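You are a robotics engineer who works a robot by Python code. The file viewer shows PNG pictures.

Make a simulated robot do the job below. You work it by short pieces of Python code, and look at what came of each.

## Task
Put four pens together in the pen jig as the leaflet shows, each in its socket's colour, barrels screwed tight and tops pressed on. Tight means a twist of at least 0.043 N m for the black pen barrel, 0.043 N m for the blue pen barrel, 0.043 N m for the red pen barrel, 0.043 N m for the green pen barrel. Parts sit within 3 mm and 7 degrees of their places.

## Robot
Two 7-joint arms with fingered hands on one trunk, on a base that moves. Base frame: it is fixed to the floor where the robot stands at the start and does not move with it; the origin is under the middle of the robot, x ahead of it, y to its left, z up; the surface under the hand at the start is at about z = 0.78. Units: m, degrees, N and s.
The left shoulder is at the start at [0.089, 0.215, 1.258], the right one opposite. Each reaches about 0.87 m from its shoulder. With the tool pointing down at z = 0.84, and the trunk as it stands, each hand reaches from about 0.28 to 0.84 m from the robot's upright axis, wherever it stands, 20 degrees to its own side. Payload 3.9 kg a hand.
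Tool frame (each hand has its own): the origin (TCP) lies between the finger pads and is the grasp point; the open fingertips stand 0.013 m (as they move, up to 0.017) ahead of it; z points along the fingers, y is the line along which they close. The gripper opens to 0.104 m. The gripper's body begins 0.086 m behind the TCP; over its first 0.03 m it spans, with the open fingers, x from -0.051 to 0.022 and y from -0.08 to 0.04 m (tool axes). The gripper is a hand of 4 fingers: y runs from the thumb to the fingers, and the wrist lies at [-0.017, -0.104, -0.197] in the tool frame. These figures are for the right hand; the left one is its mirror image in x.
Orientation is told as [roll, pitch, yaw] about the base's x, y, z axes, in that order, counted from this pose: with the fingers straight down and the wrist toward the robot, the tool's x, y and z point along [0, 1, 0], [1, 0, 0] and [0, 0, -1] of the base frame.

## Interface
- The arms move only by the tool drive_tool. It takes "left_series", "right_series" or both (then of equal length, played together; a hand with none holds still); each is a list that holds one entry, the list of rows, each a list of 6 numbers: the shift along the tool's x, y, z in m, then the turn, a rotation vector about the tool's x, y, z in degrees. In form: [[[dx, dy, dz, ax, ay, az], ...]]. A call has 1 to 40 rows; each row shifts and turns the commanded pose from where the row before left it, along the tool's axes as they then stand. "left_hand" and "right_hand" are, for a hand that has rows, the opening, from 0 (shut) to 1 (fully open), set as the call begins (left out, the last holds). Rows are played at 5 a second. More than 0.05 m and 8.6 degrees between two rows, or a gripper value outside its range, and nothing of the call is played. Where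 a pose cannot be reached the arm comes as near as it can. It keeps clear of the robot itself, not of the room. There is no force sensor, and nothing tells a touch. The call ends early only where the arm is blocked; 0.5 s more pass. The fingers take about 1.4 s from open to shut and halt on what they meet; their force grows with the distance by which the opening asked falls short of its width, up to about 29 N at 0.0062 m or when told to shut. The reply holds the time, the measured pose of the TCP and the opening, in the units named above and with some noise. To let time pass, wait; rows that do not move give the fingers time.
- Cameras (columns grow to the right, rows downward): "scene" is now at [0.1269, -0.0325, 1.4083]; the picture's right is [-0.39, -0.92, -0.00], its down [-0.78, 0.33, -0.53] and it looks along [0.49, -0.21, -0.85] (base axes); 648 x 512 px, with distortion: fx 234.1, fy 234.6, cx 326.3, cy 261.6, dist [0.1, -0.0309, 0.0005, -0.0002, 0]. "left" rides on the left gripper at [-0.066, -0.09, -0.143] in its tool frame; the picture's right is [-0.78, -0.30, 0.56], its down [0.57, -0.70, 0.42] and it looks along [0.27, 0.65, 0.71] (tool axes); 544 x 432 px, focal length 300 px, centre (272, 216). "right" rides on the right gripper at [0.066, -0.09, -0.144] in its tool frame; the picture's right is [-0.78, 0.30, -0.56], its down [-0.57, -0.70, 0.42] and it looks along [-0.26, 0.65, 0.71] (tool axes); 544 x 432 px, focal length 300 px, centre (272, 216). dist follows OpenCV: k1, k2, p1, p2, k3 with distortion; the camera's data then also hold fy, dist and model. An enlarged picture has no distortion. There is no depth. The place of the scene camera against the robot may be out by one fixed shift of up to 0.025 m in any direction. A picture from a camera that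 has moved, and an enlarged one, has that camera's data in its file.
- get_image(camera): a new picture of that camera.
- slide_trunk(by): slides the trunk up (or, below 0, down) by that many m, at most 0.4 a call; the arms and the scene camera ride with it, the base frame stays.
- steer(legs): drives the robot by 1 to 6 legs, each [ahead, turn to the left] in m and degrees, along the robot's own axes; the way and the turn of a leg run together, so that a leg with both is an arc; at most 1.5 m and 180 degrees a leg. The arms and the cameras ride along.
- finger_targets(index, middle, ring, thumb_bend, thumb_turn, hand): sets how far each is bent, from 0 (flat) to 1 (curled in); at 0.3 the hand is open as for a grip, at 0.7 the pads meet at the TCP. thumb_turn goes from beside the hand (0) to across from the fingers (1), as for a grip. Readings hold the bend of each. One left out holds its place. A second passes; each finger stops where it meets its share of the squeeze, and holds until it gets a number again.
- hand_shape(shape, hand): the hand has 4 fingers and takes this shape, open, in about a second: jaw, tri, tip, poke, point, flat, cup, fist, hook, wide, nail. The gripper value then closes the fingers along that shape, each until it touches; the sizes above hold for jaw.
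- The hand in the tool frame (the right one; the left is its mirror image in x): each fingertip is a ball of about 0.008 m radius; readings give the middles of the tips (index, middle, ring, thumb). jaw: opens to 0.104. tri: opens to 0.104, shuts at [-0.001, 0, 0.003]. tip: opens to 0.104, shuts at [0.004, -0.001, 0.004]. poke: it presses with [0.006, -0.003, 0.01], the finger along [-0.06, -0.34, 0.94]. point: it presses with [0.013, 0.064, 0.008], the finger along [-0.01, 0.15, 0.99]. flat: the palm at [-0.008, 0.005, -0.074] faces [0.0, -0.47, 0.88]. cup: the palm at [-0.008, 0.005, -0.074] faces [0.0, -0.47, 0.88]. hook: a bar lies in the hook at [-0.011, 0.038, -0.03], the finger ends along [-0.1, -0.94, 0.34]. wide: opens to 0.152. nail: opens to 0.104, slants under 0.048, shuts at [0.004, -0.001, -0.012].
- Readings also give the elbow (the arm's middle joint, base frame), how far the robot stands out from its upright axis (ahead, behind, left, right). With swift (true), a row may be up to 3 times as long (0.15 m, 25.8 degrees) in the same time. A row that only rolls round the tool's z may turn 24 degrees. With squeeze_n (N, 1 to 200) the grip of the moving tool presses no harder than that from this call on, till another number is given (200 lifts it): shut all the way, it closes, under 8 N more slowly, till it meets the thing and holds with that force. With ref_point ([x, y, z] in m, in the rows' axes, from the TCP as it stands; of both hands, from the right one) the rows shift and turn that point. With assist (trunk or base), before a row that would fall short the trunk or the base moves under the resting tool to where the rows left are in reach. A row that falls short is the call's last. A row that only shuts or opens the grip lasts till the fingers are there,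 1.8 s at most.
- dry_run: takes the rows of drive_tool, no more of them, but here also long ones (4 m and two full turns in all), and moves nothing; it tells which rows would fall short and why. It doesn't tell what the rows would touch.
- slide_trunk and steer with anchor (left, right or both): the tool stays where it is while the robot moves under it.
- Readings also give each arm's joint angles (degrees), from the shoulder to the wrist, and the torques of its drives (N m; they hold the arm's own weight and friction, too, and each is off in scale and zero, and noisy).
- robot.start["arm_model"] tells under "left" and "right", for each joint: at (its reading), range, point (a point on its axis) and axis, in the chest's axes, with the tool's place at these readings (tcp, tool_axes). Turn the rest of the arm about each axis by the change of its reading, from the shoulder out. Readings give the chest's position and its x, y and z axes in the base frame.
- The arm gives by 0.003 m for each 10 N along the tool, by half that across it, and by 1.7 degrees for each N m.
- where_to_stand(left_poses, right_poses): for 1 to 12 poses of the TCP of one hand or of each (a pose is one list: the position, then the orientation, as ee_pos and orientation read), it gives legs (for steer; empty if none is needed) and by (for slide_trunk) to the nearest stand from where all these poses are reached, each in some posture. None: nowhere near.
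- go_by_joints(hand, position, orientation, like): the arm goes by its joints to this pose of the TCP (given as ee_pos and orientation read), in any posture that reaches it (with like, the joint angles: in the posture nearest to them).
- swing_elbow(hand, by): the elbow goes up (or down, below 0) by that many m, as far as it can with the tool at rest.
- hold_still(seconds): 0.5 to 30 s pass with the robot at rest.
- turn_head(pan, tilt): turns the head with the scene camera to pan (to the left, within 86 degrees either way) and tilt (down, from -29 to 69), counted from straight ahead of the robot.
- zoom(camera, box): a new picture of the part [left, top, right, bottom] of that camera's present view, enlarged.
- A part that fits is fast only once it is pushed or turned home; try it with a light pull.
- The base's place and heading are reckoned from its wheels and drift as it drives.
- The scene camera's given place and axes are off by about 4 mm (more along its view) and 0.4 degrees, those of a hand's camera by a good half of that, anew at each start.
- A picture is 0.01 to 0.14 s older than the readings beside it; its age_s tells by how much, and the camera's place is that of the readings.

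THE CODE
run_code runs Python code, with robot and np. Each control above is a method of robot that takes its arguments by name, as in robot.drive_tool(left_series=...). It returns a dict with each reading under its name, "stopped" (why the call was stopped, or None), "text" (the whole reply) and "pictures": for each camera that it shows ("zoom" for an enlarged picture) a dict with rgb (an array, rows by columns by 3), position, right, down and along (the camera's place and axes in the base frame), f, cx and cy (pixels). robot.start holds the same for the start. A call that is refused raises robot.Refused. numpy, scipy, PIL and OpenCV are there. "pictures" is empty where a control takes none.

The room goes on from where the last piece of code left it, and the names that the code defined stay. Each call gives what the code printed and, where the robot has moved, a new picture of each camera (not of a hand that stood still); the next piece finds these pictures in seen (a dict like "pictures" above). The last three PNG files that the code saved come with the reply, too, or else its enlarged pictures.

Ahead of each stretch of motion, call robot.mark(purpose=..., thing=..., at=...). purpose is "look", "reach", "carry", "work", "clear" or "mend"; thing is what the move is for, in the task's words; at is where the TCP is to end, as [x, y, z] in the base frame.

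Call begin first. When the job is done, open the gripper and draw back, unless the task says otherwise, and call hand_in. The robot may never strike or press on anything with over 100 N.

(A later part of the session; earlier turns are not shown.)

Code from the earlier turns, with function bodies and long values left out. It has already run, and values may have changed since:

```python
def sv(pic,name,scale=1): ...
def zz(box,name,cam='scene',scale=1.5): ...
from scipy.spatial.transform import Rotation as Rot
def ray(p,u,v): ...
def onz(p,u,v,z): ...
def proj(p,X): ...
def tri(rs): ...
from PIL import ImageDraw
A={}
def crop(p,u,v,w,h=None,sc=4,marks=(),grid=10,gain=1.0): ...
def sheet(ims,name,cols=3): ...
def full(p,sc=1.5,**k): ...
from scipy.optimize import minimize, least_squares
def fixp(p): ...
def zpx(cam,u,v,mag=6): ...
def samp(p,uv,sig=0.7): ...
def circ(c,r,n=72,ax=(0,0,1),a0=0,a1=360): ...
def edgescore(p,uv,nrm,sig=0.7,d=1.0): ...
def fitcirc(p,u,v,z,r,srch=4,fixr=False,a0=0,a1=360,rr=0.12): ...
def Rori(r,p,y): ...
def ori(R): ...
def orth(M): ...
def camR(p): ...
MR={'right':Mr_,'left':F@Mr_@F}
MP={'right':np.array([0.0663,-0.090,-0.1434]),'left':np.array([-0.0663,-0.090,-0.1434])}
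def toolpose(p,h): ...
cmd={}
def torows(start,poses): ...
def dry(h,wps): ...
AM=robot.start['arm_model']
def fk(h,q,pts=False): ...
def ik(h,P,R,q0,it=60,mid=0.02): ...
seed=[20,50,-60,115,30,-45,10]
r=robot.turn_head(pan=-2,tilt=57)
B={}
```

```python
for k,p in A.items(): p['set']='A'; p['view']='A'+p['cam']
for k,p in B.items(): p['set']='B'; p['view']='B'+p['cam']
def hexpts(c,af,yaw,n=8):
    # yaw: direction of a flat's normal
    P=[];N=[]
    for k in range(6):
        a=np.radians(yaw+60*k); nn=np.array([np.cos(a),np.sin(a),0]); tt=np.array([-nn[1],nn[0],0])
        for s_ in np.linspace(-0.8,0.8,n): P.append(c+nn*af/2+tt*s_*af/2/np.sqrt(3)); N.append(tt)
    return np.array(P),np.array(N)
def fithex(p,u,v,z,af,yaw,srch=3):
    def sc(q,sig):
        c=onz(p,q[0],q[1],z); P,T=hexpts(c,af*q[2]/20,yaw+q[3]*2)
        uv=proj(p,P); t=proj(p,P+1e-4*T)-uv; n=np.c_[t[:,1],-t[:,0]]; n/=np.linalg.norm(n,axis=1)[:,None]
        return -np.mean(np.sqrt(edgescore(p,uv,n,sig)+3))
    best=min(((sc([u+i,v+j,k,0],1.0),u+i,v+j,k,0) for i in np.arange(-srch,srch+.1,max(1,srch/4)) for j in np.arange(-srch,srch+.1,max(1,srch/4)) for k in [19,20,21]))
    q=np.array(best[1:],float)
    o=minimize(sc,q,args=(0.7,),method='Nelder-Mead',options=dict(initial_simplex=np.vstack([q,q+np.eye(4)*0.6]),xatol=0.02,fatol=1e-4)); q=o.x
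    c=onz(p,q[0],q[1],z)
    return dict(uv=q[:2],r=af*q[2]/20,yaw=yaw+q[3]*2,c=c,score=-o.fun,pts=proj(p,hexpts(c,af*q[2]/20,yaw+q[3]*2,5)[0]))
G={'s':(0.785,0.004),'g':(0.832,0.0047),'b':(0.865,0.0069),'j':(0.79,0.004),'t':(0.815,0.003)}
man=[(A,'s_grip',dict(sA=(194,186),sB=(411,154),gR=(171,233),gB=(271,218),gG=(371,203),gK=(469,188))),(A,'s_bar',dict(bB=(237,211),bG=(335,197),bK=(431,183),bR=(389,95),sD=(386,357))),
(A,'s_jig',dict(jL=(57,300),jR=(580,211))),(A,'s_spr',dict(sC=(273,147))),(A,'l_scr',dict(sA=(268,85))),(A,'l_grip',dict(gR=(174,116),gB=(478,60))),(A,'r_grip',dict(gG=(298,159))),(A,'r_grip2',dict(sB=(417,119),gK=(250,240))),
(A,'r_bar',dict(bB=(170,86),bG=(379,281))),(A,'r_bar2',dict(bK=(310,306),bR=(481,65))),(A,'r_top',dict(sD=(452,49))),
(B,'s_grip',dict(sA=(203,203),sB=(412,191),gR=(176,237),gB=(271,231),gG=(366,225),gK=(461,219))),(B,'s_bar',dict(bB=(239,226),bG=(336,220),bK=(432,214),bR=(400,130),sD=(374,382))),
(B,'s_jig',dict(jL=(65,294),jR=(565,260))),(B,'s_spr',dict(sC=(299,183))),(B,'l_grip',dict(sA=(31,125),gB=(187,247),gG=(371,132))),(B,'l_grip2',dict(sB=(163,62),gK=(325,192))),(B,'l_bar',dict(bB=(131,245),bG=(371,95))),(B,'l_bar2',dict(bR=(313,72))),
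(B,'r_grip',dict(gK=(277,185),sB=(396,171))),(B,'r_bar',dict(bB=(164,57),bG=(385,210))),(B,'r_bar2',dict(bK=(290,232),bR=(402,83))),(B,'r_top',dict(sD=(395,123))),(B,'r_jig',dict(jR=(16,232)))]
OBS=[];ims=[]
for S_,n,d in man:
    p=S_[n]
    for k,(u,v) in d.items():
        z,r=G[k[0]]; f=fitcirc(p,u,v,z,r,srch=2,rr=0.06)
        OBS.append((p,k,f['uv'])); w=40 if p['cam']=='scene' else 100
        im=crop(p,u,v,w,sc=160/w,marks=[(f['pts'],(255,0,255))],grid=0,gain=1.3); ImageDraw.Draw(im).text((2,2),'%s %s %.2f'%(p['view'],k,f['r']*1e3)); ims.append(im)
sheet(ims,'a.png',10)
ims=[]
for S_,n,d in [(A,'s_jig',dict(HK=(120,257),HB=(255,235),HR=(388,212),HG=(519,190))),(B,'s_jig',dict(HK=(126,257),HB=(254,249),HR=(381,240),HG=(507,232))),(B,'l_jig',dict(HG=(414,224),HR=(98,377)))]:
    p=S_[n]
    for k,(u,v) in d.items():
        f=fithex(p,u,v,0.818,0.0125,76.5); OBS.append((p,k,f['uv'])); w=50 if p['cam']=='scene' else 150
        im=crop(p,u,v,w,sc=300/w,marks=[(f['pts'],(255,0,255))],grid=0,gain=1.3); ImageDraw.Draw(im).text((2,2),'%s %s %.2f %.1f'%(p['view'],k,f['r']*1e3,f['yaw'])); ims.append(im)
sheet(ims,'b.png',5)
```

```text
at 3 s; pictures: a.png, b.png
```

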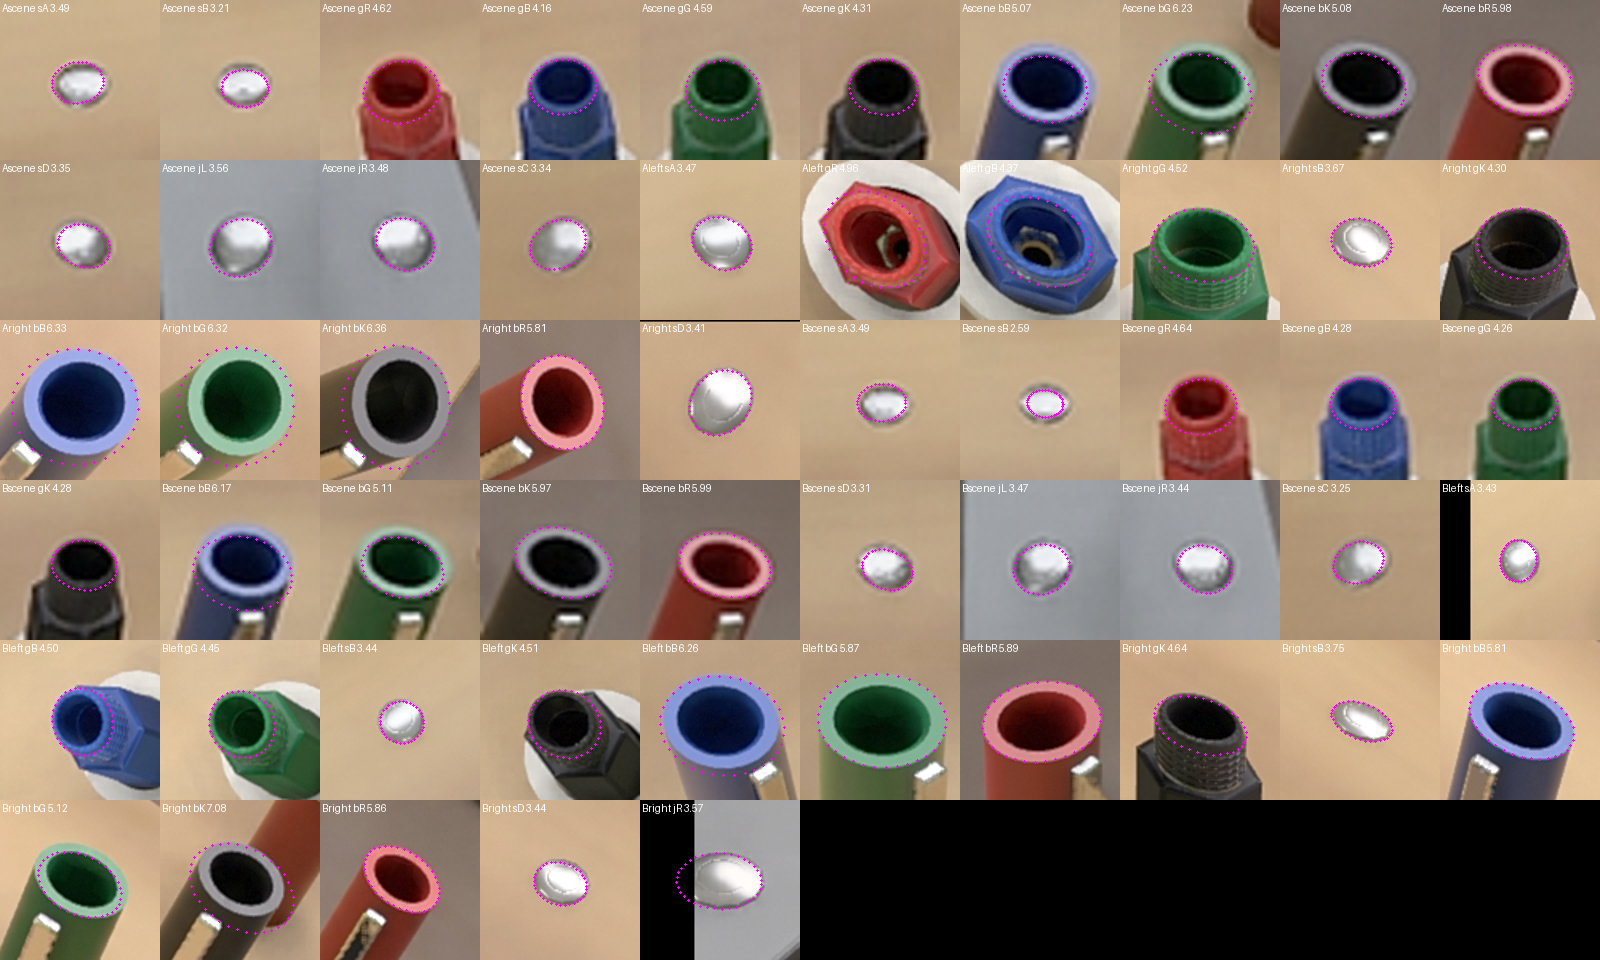

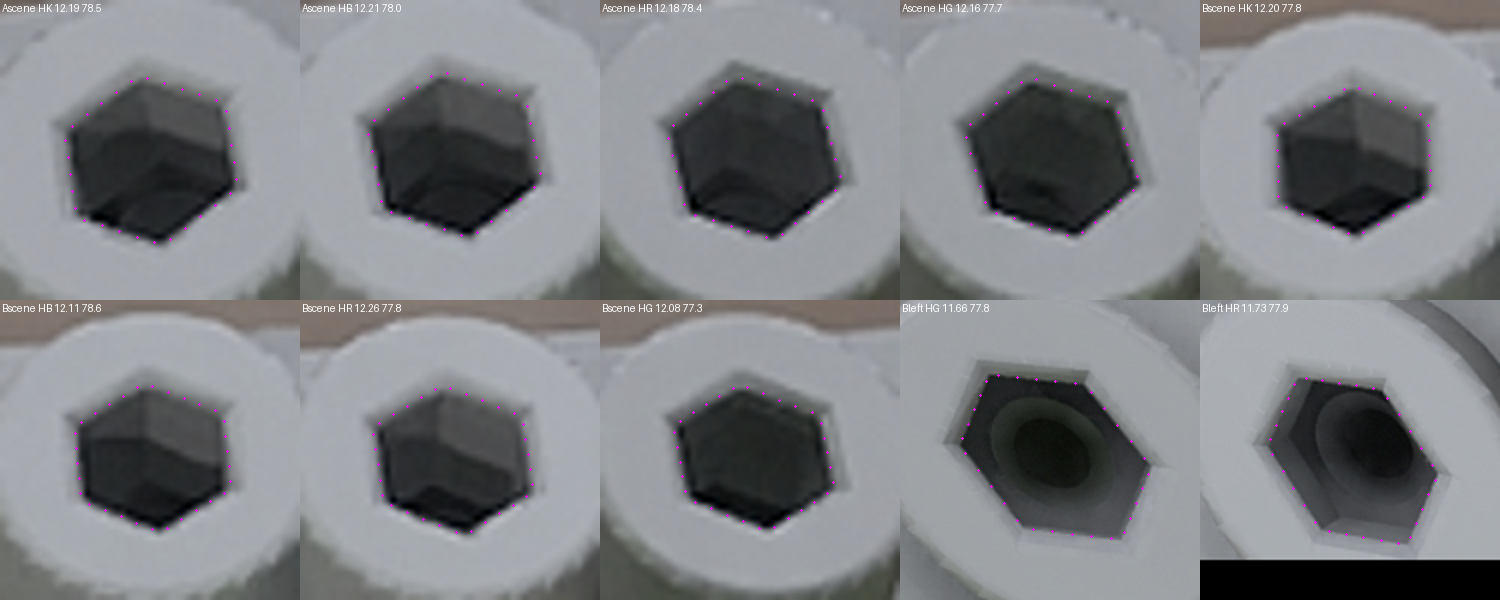

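```python
G={'s':(0.785,0.0035),'g':(0.832,0.0034),'b':(0.865,0.0043),'j':(0.79,0.0035),'t':(0.815,0.003)}
OBS=[o for o in OBS if o[1][0]=='H'];ims=[]
for S_,n,d in man:
    p=S_[n]
    for k,(u,v) in d.items():
        if n=='r_jig': continue
        z,r=G[k[0]]; f=fitcirc(p,u,v,z,r,srch=2,rr=0.04,fixr=(k[0] in 'sj'))
        OBS.append((p,k,f['uv'])); w=40 if p['cam']=='scene' else 100
        im=crop(p,u,v,w,sc=160/w,marks=[(f['pts'],(255,0,255))],grid=0,gain=1.3); ImageDraw.Draw(im).text((2,2),'%s %s %.2f'%(p['view'],k,f['r']*1e3)); ims.append(im)
sheet(ims,'a.png',10)
CAL={c:np.zeros(6) for c in ['scene','left','right']}; SH=np.zeros(3); SETA=np.zeros(3)
def corr(p,cal=None,sh=None,seta=None):
    """picture with calibrated pose"""
    cal=CAL if cal is None else cal; sh=SH if sh is None else sh; seta=SETA if seta is None else seta
    c=cal[p['cam']]; R=p.get('R')
    if R is None: R=p['R']=camR(p)
    P=np.array(p['position'])+R@c[:3]; R=R@Rot.from_rotvec(c[3:]).as_matrix()
    if p['cam']=='scene':
        hd=0 if p.get('set')=='A' else np.radians(-14.85); P=P+Rot.from_rotvec([0,0,hd]).apply(sh)
    if p.get('set')=='A':
        Q=Rot.from_rotvec([0,0,seta[2]]).as_matrix(); P=Q@P+[seta[0],seta[1],0]; R=Q@R
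    q=dict(p); q.update(position=P,right=R[:,0],down=R[:,1],along=R[:,2],R=R,raw=p); return q
def BA(OBS,verbose=True,L0=None):
    global SH,SETA,LM
    names=sorted({o[1] for o in OBS}); X0=[]
    for n in names:
        rs=[ray(corr(p),*uv) for p,k,uv in OBS if k==n]
        X0.append(L0[n] if L0 and n in L0 else tri(rs)[0])
    pics={}
    for p,k,uv in OBS: pics.setdefault(id(p),(p,[],[])); pics[id(p)][1].append(names.index(k)); pics[id(p)][2].append(uv)
    def un(x): return {c:x[6*i:6*i+6] for i,c in enumerate(['scene','left','right'])},x[18:21],x[21:24],x[24:].reshape(-1,3)
    def res(x,det=False):
        cal,sh,sa,X=un(x); out=[]
        for p,idx,uv in pics.values():
            q=corr(p,cal,sh,sa); dep=(X[idx]-q['position'])@q['along']
            e=(proj(q,X[idx])-np.array(uv))*dep[:,None]/p['f']
            if det: out+= [(p['view'],names[i],ee*1e3) for i,ee in zip(idx,e)]
            else: out.append((e/(0.00015 if p['cam']=='scene' else 0.00012)).ravel())
        if det: return out
        for c in cal:
            k=1 if c=='scene' else 0.6
            out+= [cal[c][:3]/(0.003*k),cal[c][3:]/np.radians(0.3*k)]
        out+=[sh/0.012,sa/np.array([0.005,0.005,0.01])]
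        return np.concatenate(out)
    x0=np.r_[CAL['scene'],CAL['left'],CAL['right'],SH,SETA,np.ravel(X0)]
    o=least_squares(res,x0,x_scale=1e-3,loss='soft_l1',f_scale=2)
    cal,SH,SETA,X=un(o.x); CAL.update(cal); LM={n:x for n,x in zip(names,X)}
    sd=np.sqrt(np.diag(np.linalg.inv(o.jac.T@o.jac)))
    if verbose:
        for i,c in enumerate(CAL): print(c,CAL[c][:3]*1e3,np.degrees(CAL[c][3:]),'sd',sd[6*i:6*i+3]*1e3)
        print('shift',SH*1e3,'setA',SETA[:2]*1e3,np.degrees(SETA[2]))
        for i,n in enumerate(names): print(n,LM[n],np.round(sd[24+3*i:27+3*i]*1e3,2))
        d=res(o.x,True); print('rms',np.sqrt(np.mean([e[2]**2 for e in d])),[(a,b,np.round(e,2).tolist()) for a,b,e in d if np.linalg.norm(e)>0.35])
BA(OBS)
```

```text
scene [ 0.0888 -4.0463  3.3225] [ 0.4851 -0.1274 -0.0946] sd [1.3237 2.3513 3.1134]
left [1.16   1.3603 1.5985] [0.0337 0.2534 0.1434] sd [1.749  1.5133 1.5466]
right [ 1.6613 -1.1687 -1.847 ] [-0.3655 -0.2559 -0.3416] sd [1.5258 1.7852 1.5095]
shift [  3.648   -5.1061 -11.5368] setA [-1.9984  0.072 ] -0.16951989916121274
HB [ 0.391  -0.1278  0.8144] [2.34 2.42 4.79]
HG [ 0.3643 -0.2472  0.8157] [1.9  1.7  4.28]
HK [ 0.4039 -0.0679  0.8145] [2.48 2.87 4.83]
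HR [ 0.3774 -0.1875  0.8156] [1.99 1.99 4.28]
bB [ 0.4719 -0.3334  0.8607] [2.62 1.64 3.81]
bG [ 0.4613 -0.3816  0.8607] [2.54 1.76 3.81]
bK [ 0.4508 -0.4299  0.8607] [2.48 2.   3.82]
bR [ 0.5087 -0.4425  0.8604] [2.96 2.12 3.83]
gB [ 0.5101 -0.1597  0.8358] [2.98 2.22 4.06]
gG [ 0.4993 -0.2081  0.836 ] [2.87 1.92 4.05]
gK [ 0.4888 -0.2562  0.8362] [2.78 1.72 4.05]
gR [ 0.5214 -0.1116  0.8347] [3.09 2.56 4.07]
jL [ 0.4063 -0.0356  0.79  ] [2.53 3.14 5.1 ]
jR [ 0.3528 -0.2776  0.7915] [2.05 1.84 4.97]
sA [ 0.5759 -0.1385  0.7892] [3.6  2.43 4.5 ]
sB [ 0.5492 -0.2543  0.7918] [3.35 1.8  4.5 ]
sC [0.4981 0.0499 0.7939] [3.42 3.94 5.18]
sD [ 0.4023 -0.3941  0.7921] [2.16 1.83 4.45]
rms 0.13041499035911278 [('Ascene', 'sB', [0.0, -0.65]), ('Aleft', 'sA', [-0.23, 0.43]), ('Bscene', 'sB', [0.31, 0.73]), ('Bleft', 'sA', [0.44, -0.16])]
at 3 s; pictures: a.png
```

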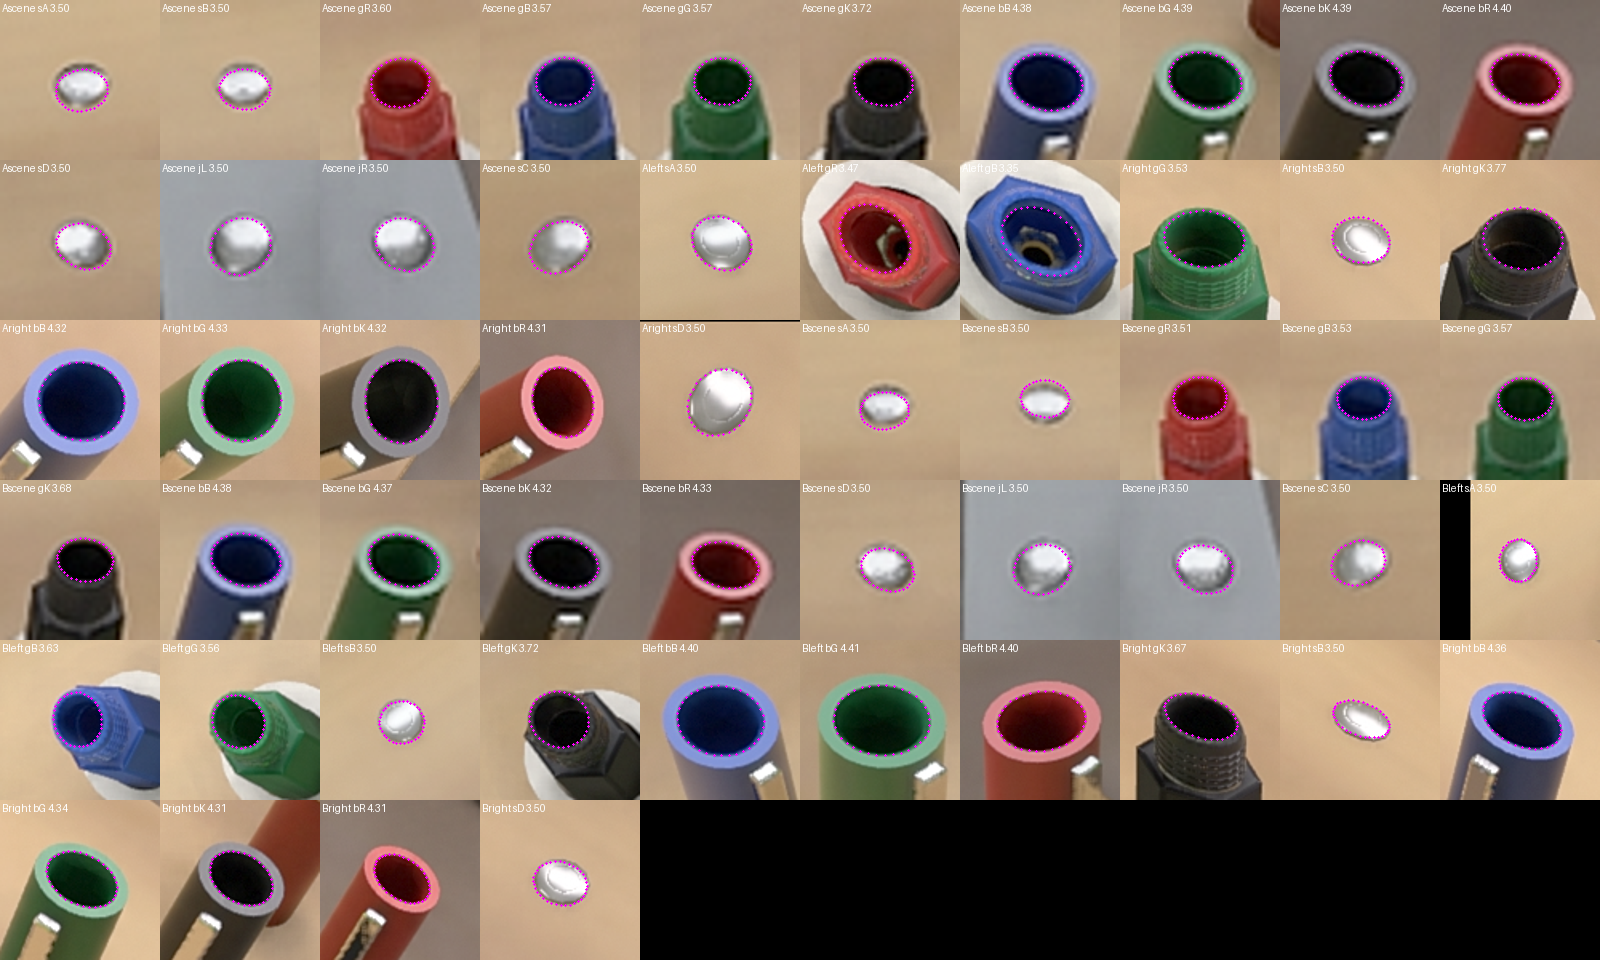

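```python
CH=np.array([-0.0745,0.0087,1.2322]); CR=Rot.from_euler('z',-14.85,degrees=True).as_matrix()
def ikw(h,P,yaw,q0=seed,it=100): return ik(h,CR.T@(np.array(P)-CH),CR.T@Rori(0,0,yaw),q0,it)
def fkw(h,q):
    p,r,Ps,_=fk(h,q,True); return CR@p+CH,CR@r,Ps@CR.T+CH
def campic(h,P,R):
    Rc=R@MR[h]; return dict(position=np.array(P)+R@MP[h],right=Rc[:,0],down=Rc[:,1],along=Rc[:,2],f=300,cx=272,cy=216)
for P,y in [((0.40,0.17,0.88),-70),((0.38,0.17,0.88),-55),((0.36,0.16,0.88),-45)]:
    c=campic('left',P,Rori(0,0,y)); print(P,y,proj(c,[LM[k] for k in ['HK','HB','HR','HG','gR','gK']]).round().tolist(),ikw('left',P,y))
for h,P,y in [('left',(0.38,0.17,0.95),-55),('right',(0.489,-0.256,0.93),78)]:
    q,e=ikw(h,P,y); q0=np.array(r[h+'_joint angles']) if isinstance(r,dict) else np.array(AM[h]['at'])
    print(h,q,e)
    for s_ in np.linspace(0,1,7):
        p,R,Ps=fkw(h,q0+(q-q0)*s_); print('  ',p,ori(R).round(),Ps[3])
```

```text
(0.4, 0.17, 0.88) -70 [[299.0, 97.0], [305.0, 61.0], [311.0, 28.0], [316.0, 0.0], [216.0, 107.0], [238.0, 36.0]] (array([ -0.6676,  95.5161, -28.8709, 131.2057,  88.6922, -28.8061, -22.5735]), np.float64(1.1010784952467811e-15))
(0.38, 0.17, 0.88) -55 [[333.0, 79.0], [350.0, 38.0], [366.0, -2.0], [380.0, -37.0], [249.0, 74.0], [289.0, -7.0]] (array([ -1.721 , 103.7909, -41.5479, 137.0712,  42.3512, -15.761 ,  30.3462]), np.float64(2.0500860050586877e-14))
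(0.36, 0.16, 0.88) -45 [[350.0, 77.0], [376.0, 32.0], [401.0, -13.0], [425.0, -55.0], [269.0, 58.0], [323.0, -30.0]] (array([ -2.1169, 104.6837, -47.3978, 139.0131,   9.7959, -19.5139,  66.8012]), np.float64(3.270561772582417e-14))
left [ -6.5181 123.5981 -34.1554 132.3962 -15.8414   6.3925 100.963 ] 3.705382696698032e-14
   [ 0.4732 -0.2074  1.1188] [ -0.  -0. -15.] [0.3337 0.1707 1.3712]
   [ 0.4549 -0.1879  1.0866] [-33.  34.  14.] [0.3473 0.262  1.3003]
   [ 0.4779 -0.1276  1.0794] [-20.  74.  69.] [0.3154 0.35   1.2487]
   [ 0.5018 -0.0306  1.0561] [  68.   54. -164.] [0.2548 0.4204 1.2338]
   [0.4903 0.0691 1.0196] [  56.   19. -130.] [0.1908 0.4616 1.2595]
   [0.4439 0.1387 0.9842] [ 29.  -2. -95.] [0.1482 0.468  1.3144]
   [0.38 0.17 0.95] [ -0.   0. -55.] [0.1432 0.4416 1.3753]
right [ 54.4245  43.8242 -47.2203  80.169   97.8454 -73.6127 -57.2873] 3.7387674658608222e-16
   [ 0.2502 -0.4772  1.0293] [  0.   0. -15.] [-0.1135 -0.4063  1.454 ]
   [ 0.3072 -0.5434  1.0426] [ -8.  -8. -11.] [-0.1234 -0.4601  1.3925]
   [ 0.3484 -0.5804  1.0267] [-13.  -8.  -8.] [-0.1065 -0.4984  1.323 ]
   [ 0.3882 -0.5706  0.9883] [-14.  -1.   1.] [-0.0643 -0.5163  1.2554]
   [ 0.4312 -0.5074  0.9478] [-10.   6.  19.] [-0.003  -0.5107  1.1988]
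   [ 0.4697 -0.3973  0.9251] [-3.  8. 45.] [ 0.0681 -0.4805  1.1593]
   [ 0.489 -0.256  0.93 ] [-0.  0. 78.] [ 0.1374 -0.4269  1.1397]
at 3 s; pictures: none, as the robot has not moved
```

```python
for h in ['left','right']:
    P,R=toolpose(seen[h] if h in seen else B[h[0]+'_grip'],h); print(h,P,ori(R)); cmd[h]=(P.copy(),R.copy())
for P,y in [((0.42,0.14,0.91),-72),((0.43,0.13,0.90),-80)]:
    c=campic('left',P,Rori(0,0,y)); print(P,y,proj(c,[LM[k] for k in ['HK','HB','HR','HG','gR','gK']]).round().tolist())
print(dry('left',[(0.45,0.0,1.03,-45),(0.42,0.14,0.91,-72),(0.41,0.09,0.81,-78),(0.404,-0.068,0.85,-78),(0.364,-0.247,0.85,-78),(0.364,-0.247,0.95,-78),(0.60,0.07,0.87,-78),(0.60,0.07,0.95,-78),(0.404,-0.068,0.95,-78),(0.364,-0.247,0.9,-100)]))
print(dry('right',[(0.40,-0.40,0.99,30),(0.489,-0.256,0.93,78),(0.489,-0.256,0.83,78),(0.404,-0.068,0.85,78),(0.364,-0.247,0.85,78),(0.364,-0.247,0.91,120),(0.364,-0.247,0.91,-20),(0.404,-0.068,0.91,120),(0.404,-0.068,0.91,-20)]))
```

```text
left [ 0.4734 -0.2071  1.1181] [  0.0265   0.0274 -14.7802]
right [ 0.251  -0.4766  1.0301] [  0.03    -0.0297 -14.7814]
(0.42, 0.14, 0.91) -72 [[323.0, 126.0], [326.0, 89.0], [329.0, 56.0], [331.0, 27.0], [235.0, 135.0], [252.0, 61.0]]
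(0.43, 0.13, 0.9) -80 [[306.0, 133.0], [304.0, 98.0], [303.0, 67.0], [301.0, 41.0], [216.0, 151.0], [227.0, 79.0]]
left hand would fall short: row 2, 3, 4, 5, 7, 8, 9, 10 (row 2: joint 7 at its end (1 is at the shoulder); short by 0.115 m and 19.0 degrees; another posture of the arm reaches the last pose; with assist the robot looks for a place from which the rows are in reach)
left fingertips at the last pose, as now bent (base frame): [[0.342, -0.303, 0.898], [0.364, -0.308, 0.897], [0.388, -0.312, 0.901], [0.374, -0.188, 0.9]]
right hand would fall short: row 8, 9 (row 8: the arm would meet the other arm; short by 0.057 m and 43.0 degrees; another posture of the arm reaches the last pose; with assist the robot looks for a place from which the rows are in reach)
right fingertips at the last pose, as now bent (base frame): [[0.462, -0.077, 0.906], [0.455, -0.099, 0.905], [0.447, -0.122, 0.909], [0.346, -0.048, 0.908]]
at 3 s; pictures: scene
```

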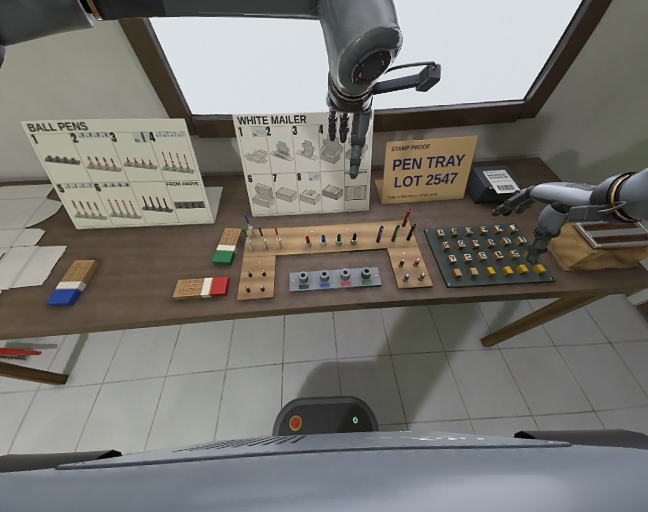

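```python
def best_q(h,P,yaw,ref,w=np.array([1,1,1,0.3,1,1.5,0.7])):
    Pt=CR.T@(np.array(P)-CH);Rt=CR.T@Rori(0,0,yaw); lo,hi=np.array(AM[h]['range']).T
    def f(q):
        p,R=fk(h,q); return np.r_[(p-Pt)*1e3,300*Rot.from_matrix(R@Rt.T).as_rotvec(),w*(q-ref)/100]
    return least_squares(f,np.clip(ikw(h,P,yaw)[0],lo+1,hi-1),bounds=(lo,hi)).x
ref=np.array([25,60,-50,110,50,-40,0.])
QL=best_q('left',(0.42,0.14,0.92),-75,ref); QR=best_q('right',(0.489,-0.256,0.93),78,ref)
for h,q in [('left',QL),('right',QR)]:
    q0=np.array(AM[h]['at']); print(h,q.round())
    for s_ in np.linspace(0,1,9):
        p,R,Ps=fkw(h,q0+(q-q0)*s_); print('  ',p,ori(R).round(),Ps[3],'cam',p+R@MP[h])
cs=corr(fixp(dict(B['s_ref'])));print(onz(cs,248,129,0.783), onz(corr(B['s_bar']),160,127,0.783))
```

```text
left [ 12.  93. -31. 130.  95. -38. -26.]
   [ 0.4732 -0.2074  1.1188] [ -0.  -0. -15.] [0.3337 0.1707 1.3712] cam [ 0.3692 -0.2484  1.2622]
   [ 0.3813 -0.2468  1.1241] [-34.  28. -14.] [0.3495 0.2174 1.3235] cam [ 0.3808 -0.2212  1.3041]
   [ 0.362  -0.2602  1.201 ] [-77.  55. -27.] [0.3491 0.2662 1.2787] cam [ 0.4425 -0.1618  1.331 ]
   [ 0.4252 -0.2297  1.2729] [-158.   65.  -80.] [0.334  0.3147 1.2412] cam [ 0.5162 -0.0766  1.3092]
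   [ 0.5267 -0.1574  1.2827] [ 139.   46. -115.] [0.3069 0.3603 1.2146] cam [0.559  0.0169 1.2421]
   [ 0.6057 -0.0632  1.2181] [ 104.   22. -116.] [0.2719 0.4007 1.2011] cam [0.5493 0.0993 1.1591]
   [0.6179 0.0279 1.1064] [  72.    2. -106.] [0.234  0.4338 1.2016] cam [0.4929 0.1592 1.0923]
   [0.5507 0.0977 0.9928] [ 36.  -6. -90.] [0.1981 0.4579 1.215 ] cam [0.4124 0.1946 1.0603]
   [0.42 0.14 0.92] [  0.   0. -75.] [0.1686 0.4725 1.2389] cam [0.3327 0.2098 1.0634]
right [ 54.  44. -47.  80.  97. -74. -57.]
   [ 0.2502 -0.4772  1.0293] [  0.   0. -15.] [-0.1135 -0.4063  1.454 ] cam [ 0.1802 -0.3902  1.1728]
   [ 0.2954 -0.5286  1.0418] [ -6.  -7. -12.] [-0.1233 -0.4481  1.4089] cam [ 0.2085 -0.4276  1.1655]
   [ 0.3292 -0.5666  1.0386] [-11.  -9. -10.] [-0.1182 -0.4817  1.3578] cam [ 0.2372 -0.4572  1.1509]
   [ 0.3586 -0.5826  1.019 ] [-14.  -7.  -6.] [-0.098 -0.505  1.305] cam [ 0.2658 -0.4734  1.1308]
   [ 0.3887 -0.5705  0.9889] [-14.  -1.   1.] [-0.0642 -0.5163  1.2547] cam [ 0.294  -0.4724  1.1092]
   [ 0.4208 -0.5281  0.9574] [-12.   5.  13.] [-0.0195 -0.5143  1.2105] cam [ 0.3217 -0.4543  1.0908]
   [ 0.4521 -0.4575  0.9337] [-7.  8. 31.] [ 0.0321 -0.4984  1.1754] cam [ 0.3488 -0.4223  1.0791]
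   [ 0.4771 -0.3644  0.9238] [-2.  7. 53.] [ 0.0859 -0.4687  1.151 ] cam [ 0.3763 -0.3807  1.0742]
   [ 0.489 -0.256  0.93 ] [-0.  0. 78.] [ 0.1372 -0.4262  1.1378] cam [ 0.4054 -0.3302  1.0734]
[0.7076 0.0437 0.783 ] [ 0.6183 -0.3627  0.783 ]
at 3 s; pictures: none, as the robot has not moved
```

```python
robot.mark(purpose='reach',thing='springs (left hand waits above them, facing the jig)',at=[0.42,0.14,0.92])
r=robot.go_by_joints(hand='left',position=[0.42,0.14,0.92],orientation=[0,0,-75],like=[float(x) for x in QL]); print(r['stopped'],r['left_ee_pos'],r['left_orientation'],r['left_joint angles'])
robot.mark(purpose='reach',thing='black pen grip',at=[0.489,-0.256,0.94])
r=robot.go_by_joints(hand='right',position=[0.489,-0.256,0.94],orientation=[0,0,78],like=[float(x) for x in QR]); print(r['stopped'])
r=robot.hand_shape(shape='tri',hand='right'); print(r['text'])
```

```text
None [0.4205, 0.1397, 0.9198] [-0.2, 0.0, -75.2] [12.1, 92.6, -31.5, 129.8, 95.2, -38.2, -25.7]
None
t: 12.1
left_ee_pos: [0.4204, 0.1394, 0.9203]
left_orientation: [-0.1, 0.0, -75.2]
left_width: 0.1041
left_shape: jaw
left_bend: [0.3, 0.3, 0.3, 0.3, 0.98]
left_fingertips: [[-0.0119, 0.0588, 0.0031], [0.0104, 0.0598, 0.004], [0.0357, 0.0604, 0.0002], [0.0003, -0.0605, 0.001]]
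left_joint angles: [12.1, 92.9, -31.3, 130.1, 95.4, -38.1, -25.6]
left_joint torques: [8.58, 11.25, 8.47, 2.61, -0.5, 0.61, -0.02]
left_elbow: [0.1706, 0.4744, 1.2383]
right_ee_pos: [0.4894, -0.2553, 0.939]
right_orientation: [-0.1, 0.1, 78.0]
right_width: 0.1038
right_shape: tri
right_bend: [0.3, 0.3, 0.92, 0.3, 0.98]
right_fingertips: [[0.0116, 0.0596, 0.003], [-0.0106, 0.0597, 0.0041], [-0.0305, -0.0065, -0.0492], [0.0003, -0.0606, 0.0005]]
right_joint angles: [53.8, 43.4, -44.6, 81.0, 96.4, -75.7, -56.3]
right_joint torques: [18.03, 4.81, 7.47, 3.87, -0.19, 0.38, 0.07]
right_elbow: [0.1364, -0.4251, 1.1369]
trunk travel left (down, up): [-0.685, 0.255]
robot x, y, heading: [-0.0731, 0.0123, -15.1]
stands out: [0.683, 0.244, 0.581, 0.446]
chest position: [-0.075, 0.0082, 1.2308]
chest axes: [[0.9666, -0.2563, -0.0002], [0.2563, 0.9666, 0.0], [0.0002, 0.0, 1.0]]
head pan, tilt: [-2.0, 57.1]
at 12 s; pictures: scene, right, left
```

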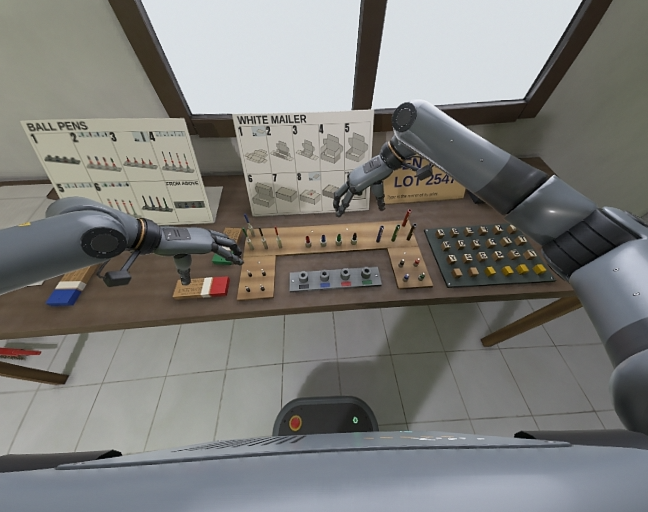

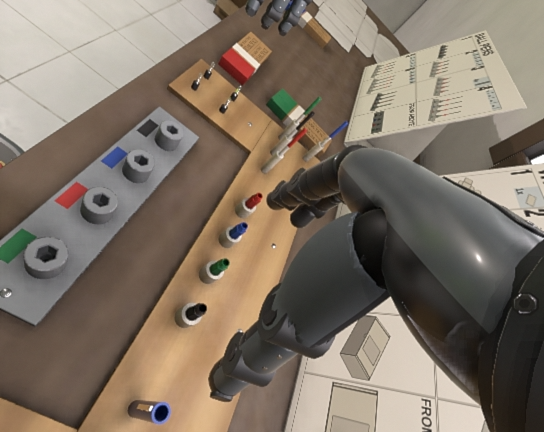

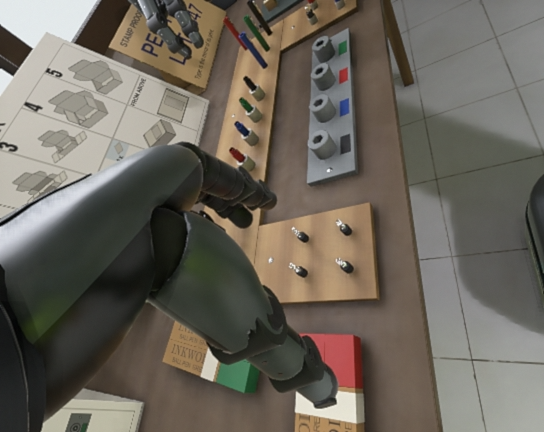

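```python
CUR={}; VN=[0]
def refresh(cams=('scene','left','right')):
    VN[0]+=1
    for c in cams:
        p=robot.get_image(camera=c)['pictures'][c]; p['cam']=c; p['set']='B'; p['view']='V%d%s'%(VN[0],c[0]); CUR[c]=fixp(p)
def look(cam,X,mag=6):
    u,v=proj(corr(CUR[cam]),X)[0]; p=zpx(cam,u,v,mag); p['set']='B'; p['view']=CUR[cam]['view']; return p
def inview(p,X,m=25):
    u,v=proj(corr(p),X)[0]; H,W=p['rgb'].shape[:2]; return m<u<W-m and m<v<H-m
RAD={'s':0.0035,'j':0.0035,'g':0.0035,'b':0.00435}
def measure(cam,keys,srch=None,pool=None):
    out=[];ims=[];pool=[] if pool is None else pool
    for k in keys:
        X=LM[k]
        if not inview(CUR[cam],X,4): continue
        p=next((p for p in pool if inview(p,X,70 if cam!='scene' else 25)),None)
        if p is None: p=look(cam,X); pool.append(p)
        q=corr(p); u,v=proj(q,X)[0]; mm=q['f']/((X-q['position'])@q['along'])/1000
        s_=(srch or 1.0)*mm
        f=fithex(q,u,v,X[2],0.0117,77.8,srch=s_) if k[0]=='H' else fitcirc(q,u,v,X[2],RAD[k[0]],srch=s_,rr=0.04,fixr=k[0] in 'sj')
        out.append((p,k,f['uv'])); w=int(22*mm)
        im=crop(p,*f['uv'],w,sc=180/w,marks=[(f['pts'],(255,0,255))],grid=0,gain=1.3); ImageDraw.Draw(im).text((2,2),'%s %s %.2f d%.1f'%(p['view'],k,f['r']*1e3,np.hypot(*(f['uv']-[u,v]))/mm)); ims.append(im)
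    return out,ims
refresh()
for h in ['left','right']:
    P,R=toolpose(CUR[h],h); print(h,P,ori(R))
print(CUR['scene']['position'],B['s_jig']['position'])
o1,i1=measure('right',['HK','HB','HR','HG','gK','gG','gB','gR','bB','sA','sC','jR','jL'],4)
o2,i2=measure('left',['HK','HB','HR','HG','gK','gG','gB','gR','bB','sA','sC','jL'],4)
o3,i3=measure('scene',['HK','HB','HR','HG','gK','gG','gB','gR','bB','bG','bK','sC','sD'],1)
sheet(i1+i2+i3,'a.png',9)
```

```text
left [0.4202 0.1397 0.9202] [ -0.0534  -0.0532 -75.0554]
right [ 0.4893 -0.2571  0.9393] [-0.1201 -0.0015 77.8787]
[ 0.0539 -0.0279  1.4083] [ 0.054  -0.0282  1.4094]
at 12 s; pictures: a.png
```

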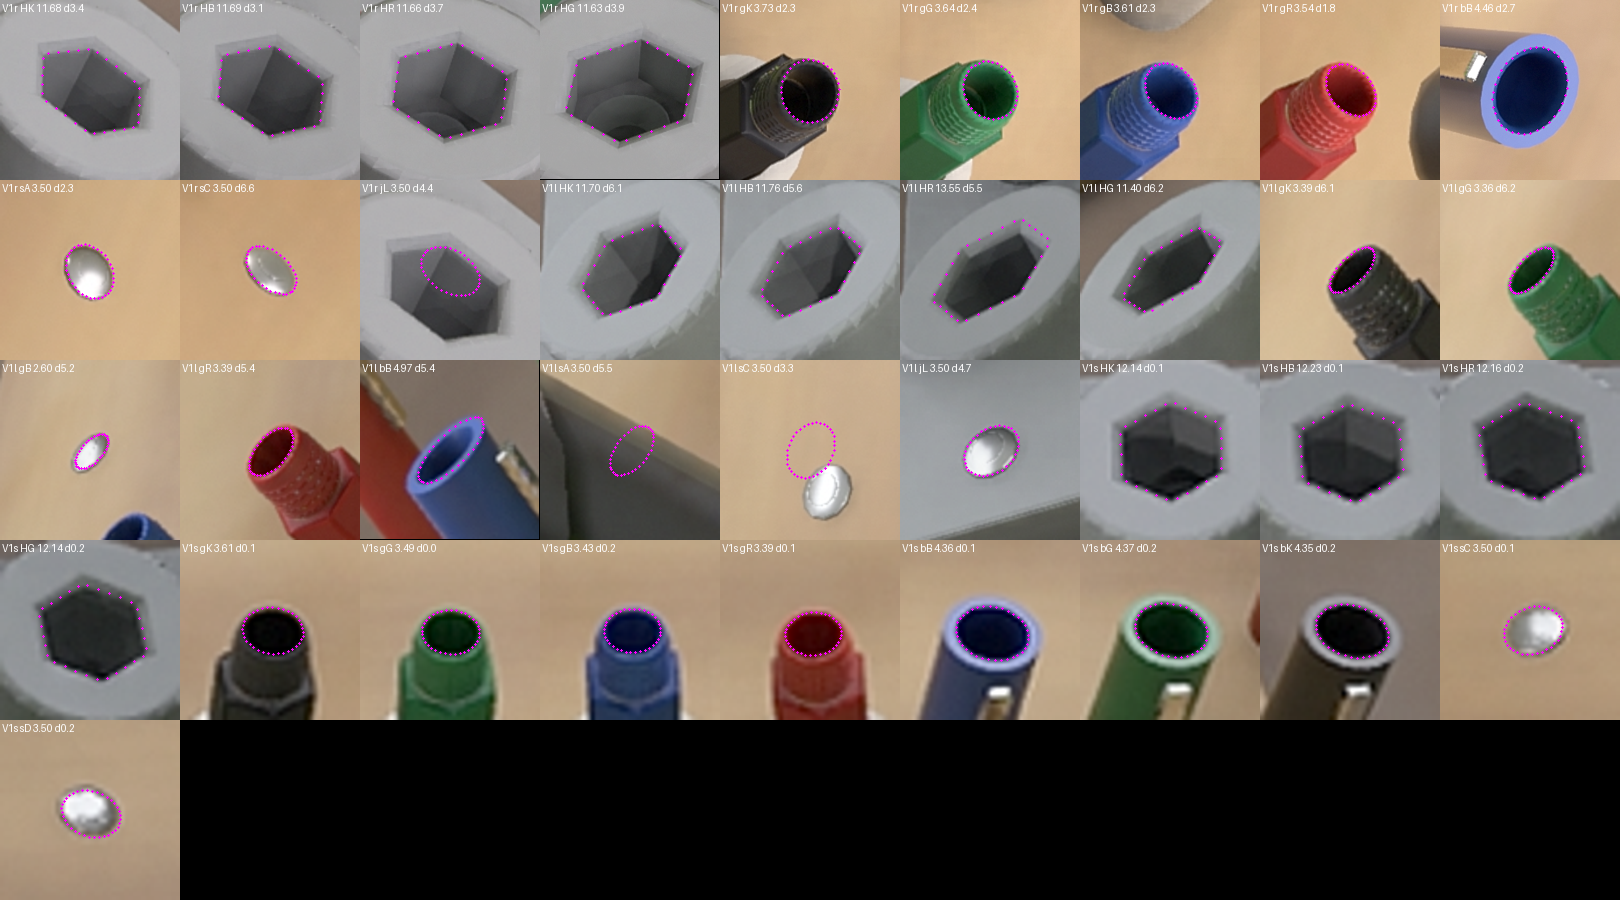

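```python
OB0=list(OBS)
good=[o for o in o1 if o[1]!='jL']+[o for o in o2 if o[1] in('HK','gK','gG','gR','jL')]+o3
BA(OB0+good,False,LM)
o2,i2=measure('left',['HK','HB','HR','gK','gG','gB','gR','bB','sB','sC','jL'],1)
sheet(i2,'a.png',6)
OBS=OB0+[o for o in o1 if o[1]!='jL']+[o for o in o2 if o[1] not in('HR','HB')]+o3
BA(OBS,True,LM)
```

```text
scene [-1.8713 -2.0728  2.0725] [ 0.805   0.0125 -0.0594] sd [0.7218 1.8541 2.7152]
left [-0.3531  2.626   2.0897] [0.2686 0.1699 0.1383] sd [0.8989 0.7333 1.0872]
right [ 0.5311 -1.6935 -2.381 ] [-0.3978 -0.0967 -0.3488] sd [0.8555 0.6758 1.0721]
shift [  1.4716  -2.3353 -12.4457] setA [-0.4328  0.4348] -0.17715774008052088
HB [ 0.3932 -0.1253  0.8109] [0.12 0.12 1.5 ]
HG [ 0.3664 -0.2458  0.8118] [0.12 0.1  1.5 ]
HK [ 0.4065 -0.065   0.8106] [0.12 0.11 1.5 ]
HR [ 0.3797 -0.1856  0.8114] [0.11 0.1  1.5 ]
bB [ 0.4744 -0.3327  0.8581] [0.15 0.09 1.5 ]
bG [ 0.4638 -0.3814  0.8582] [0.18 0.13 1.51]
bK [ 0.4531 -0.43    0.8583] [0.23 0.16 1.52]
bR [ 0.5113 -0.4428  0.8583] [0.24 0.18 1.53]
gB [ 0.5135 -0.1577  0.8324] [0.12 0.1  1.5 ]
gG [ 0.5026 -0.2064  0.8327] [0.12 0.1  1.5 ]
gK [ 0.4918 -0.255   0.8331] [0.12 0.1  1.5 ]
gR [ 0.5245 -0.1092  0.8319] [0.14 0.12 1.5 ]
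jL [ 0.408  -0.0325  0.7879] [0.14 0.14 1.51]
jR [ 0.3551 -0.2767  0.7868] [0.89 0.83 2.53]
sA [ 0.5797 -0.1365  0.7867] [0.16 0.15 1.53]
sB [ 0.553  -0.2533  0.7882] [0.14 0.13 1.51]
sC [0.5045 0.054  0.7858] [0.17 0.13 1.52]
sD [ 0.4044 -0.394   0.789 ] [0.22 0.13 1.51]
rms 0.13970862131296985 [('Ascene', 'sA', [-0.24, -0.44]), ('Ascene', 'sB', [-0.12, -0.38]), ('Aleft', 'sA', [-0.2, 0.43]), ('Aleft', 'gB', [0.21, -0.29]), ('Bscene', 'sA', [0.06, -0.35]), ('Bscene', 'sB', [0.21, 1.08])]
at 12 s; pictures: a.png
```

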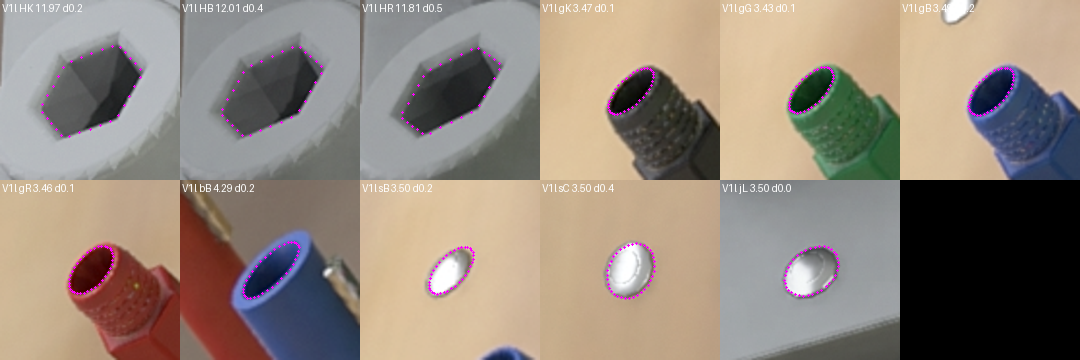

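```python
def seg(a,b,n=12): return np.linspace(a,b,n)
def hexv(c,af,yaw): return np.array([np.array(c)+af/np.sqrt(3)*np.array([np.cos(a),np.sin(a),0]) for a in np.radians(yaw+30+60*np.arange(6))])
def hexwire(c,af,yaw,h=0,n=8):
    V=hexv(c,af,yaw); P=[seg(V[i],V[(i+1)%6],n) for i in range(6)]
    if h: P+=[seg(v,v-[0,0,h],n) for v in V]
    return np.vstack(P)
Z=np.array([0,0,1.])
def show(q,X,wmm,size=400,wires=(),gain=1.3,txt=None,grid=0):
    mm=q['f']/((np.array(X)-q['position'])@q['along'])/1000; u,v=proj(q,X)[0]; w=int(wmm*mm)
    cols=[(255,0,255),(0,255,255),(255,255,0),(0,255,0),(255,128,0)]
    im=crop(q,u,v,w,sc=size/w,marks=[(proj(q,W),cols[i%5]) for i,W in enumerate(wires)],grid=grid,gain=gain)
    if txt: ImageDraw.Draw(im).text((2,size-12),txt)
    return im
GP={}
ims=[]
for k in ['gK','gG','gB','gR']:
    X=LM[k]
    for c in ['right','left','scene']:
        q=GP[k,c]=corr(look(c,X-0.018*Z))
        ims.append(show(q,X-0.018*Z,48,420,[hexwire(X-0.0075*Z,0.011,77.6,0.015),circ(X-0.025*Z,0.011,30),circ(X-0.046*Z,0.011,30)],gain=1.5))
sheet(ims,'a.png',3)
```

```text
at 12 s; pictures: a.png
```

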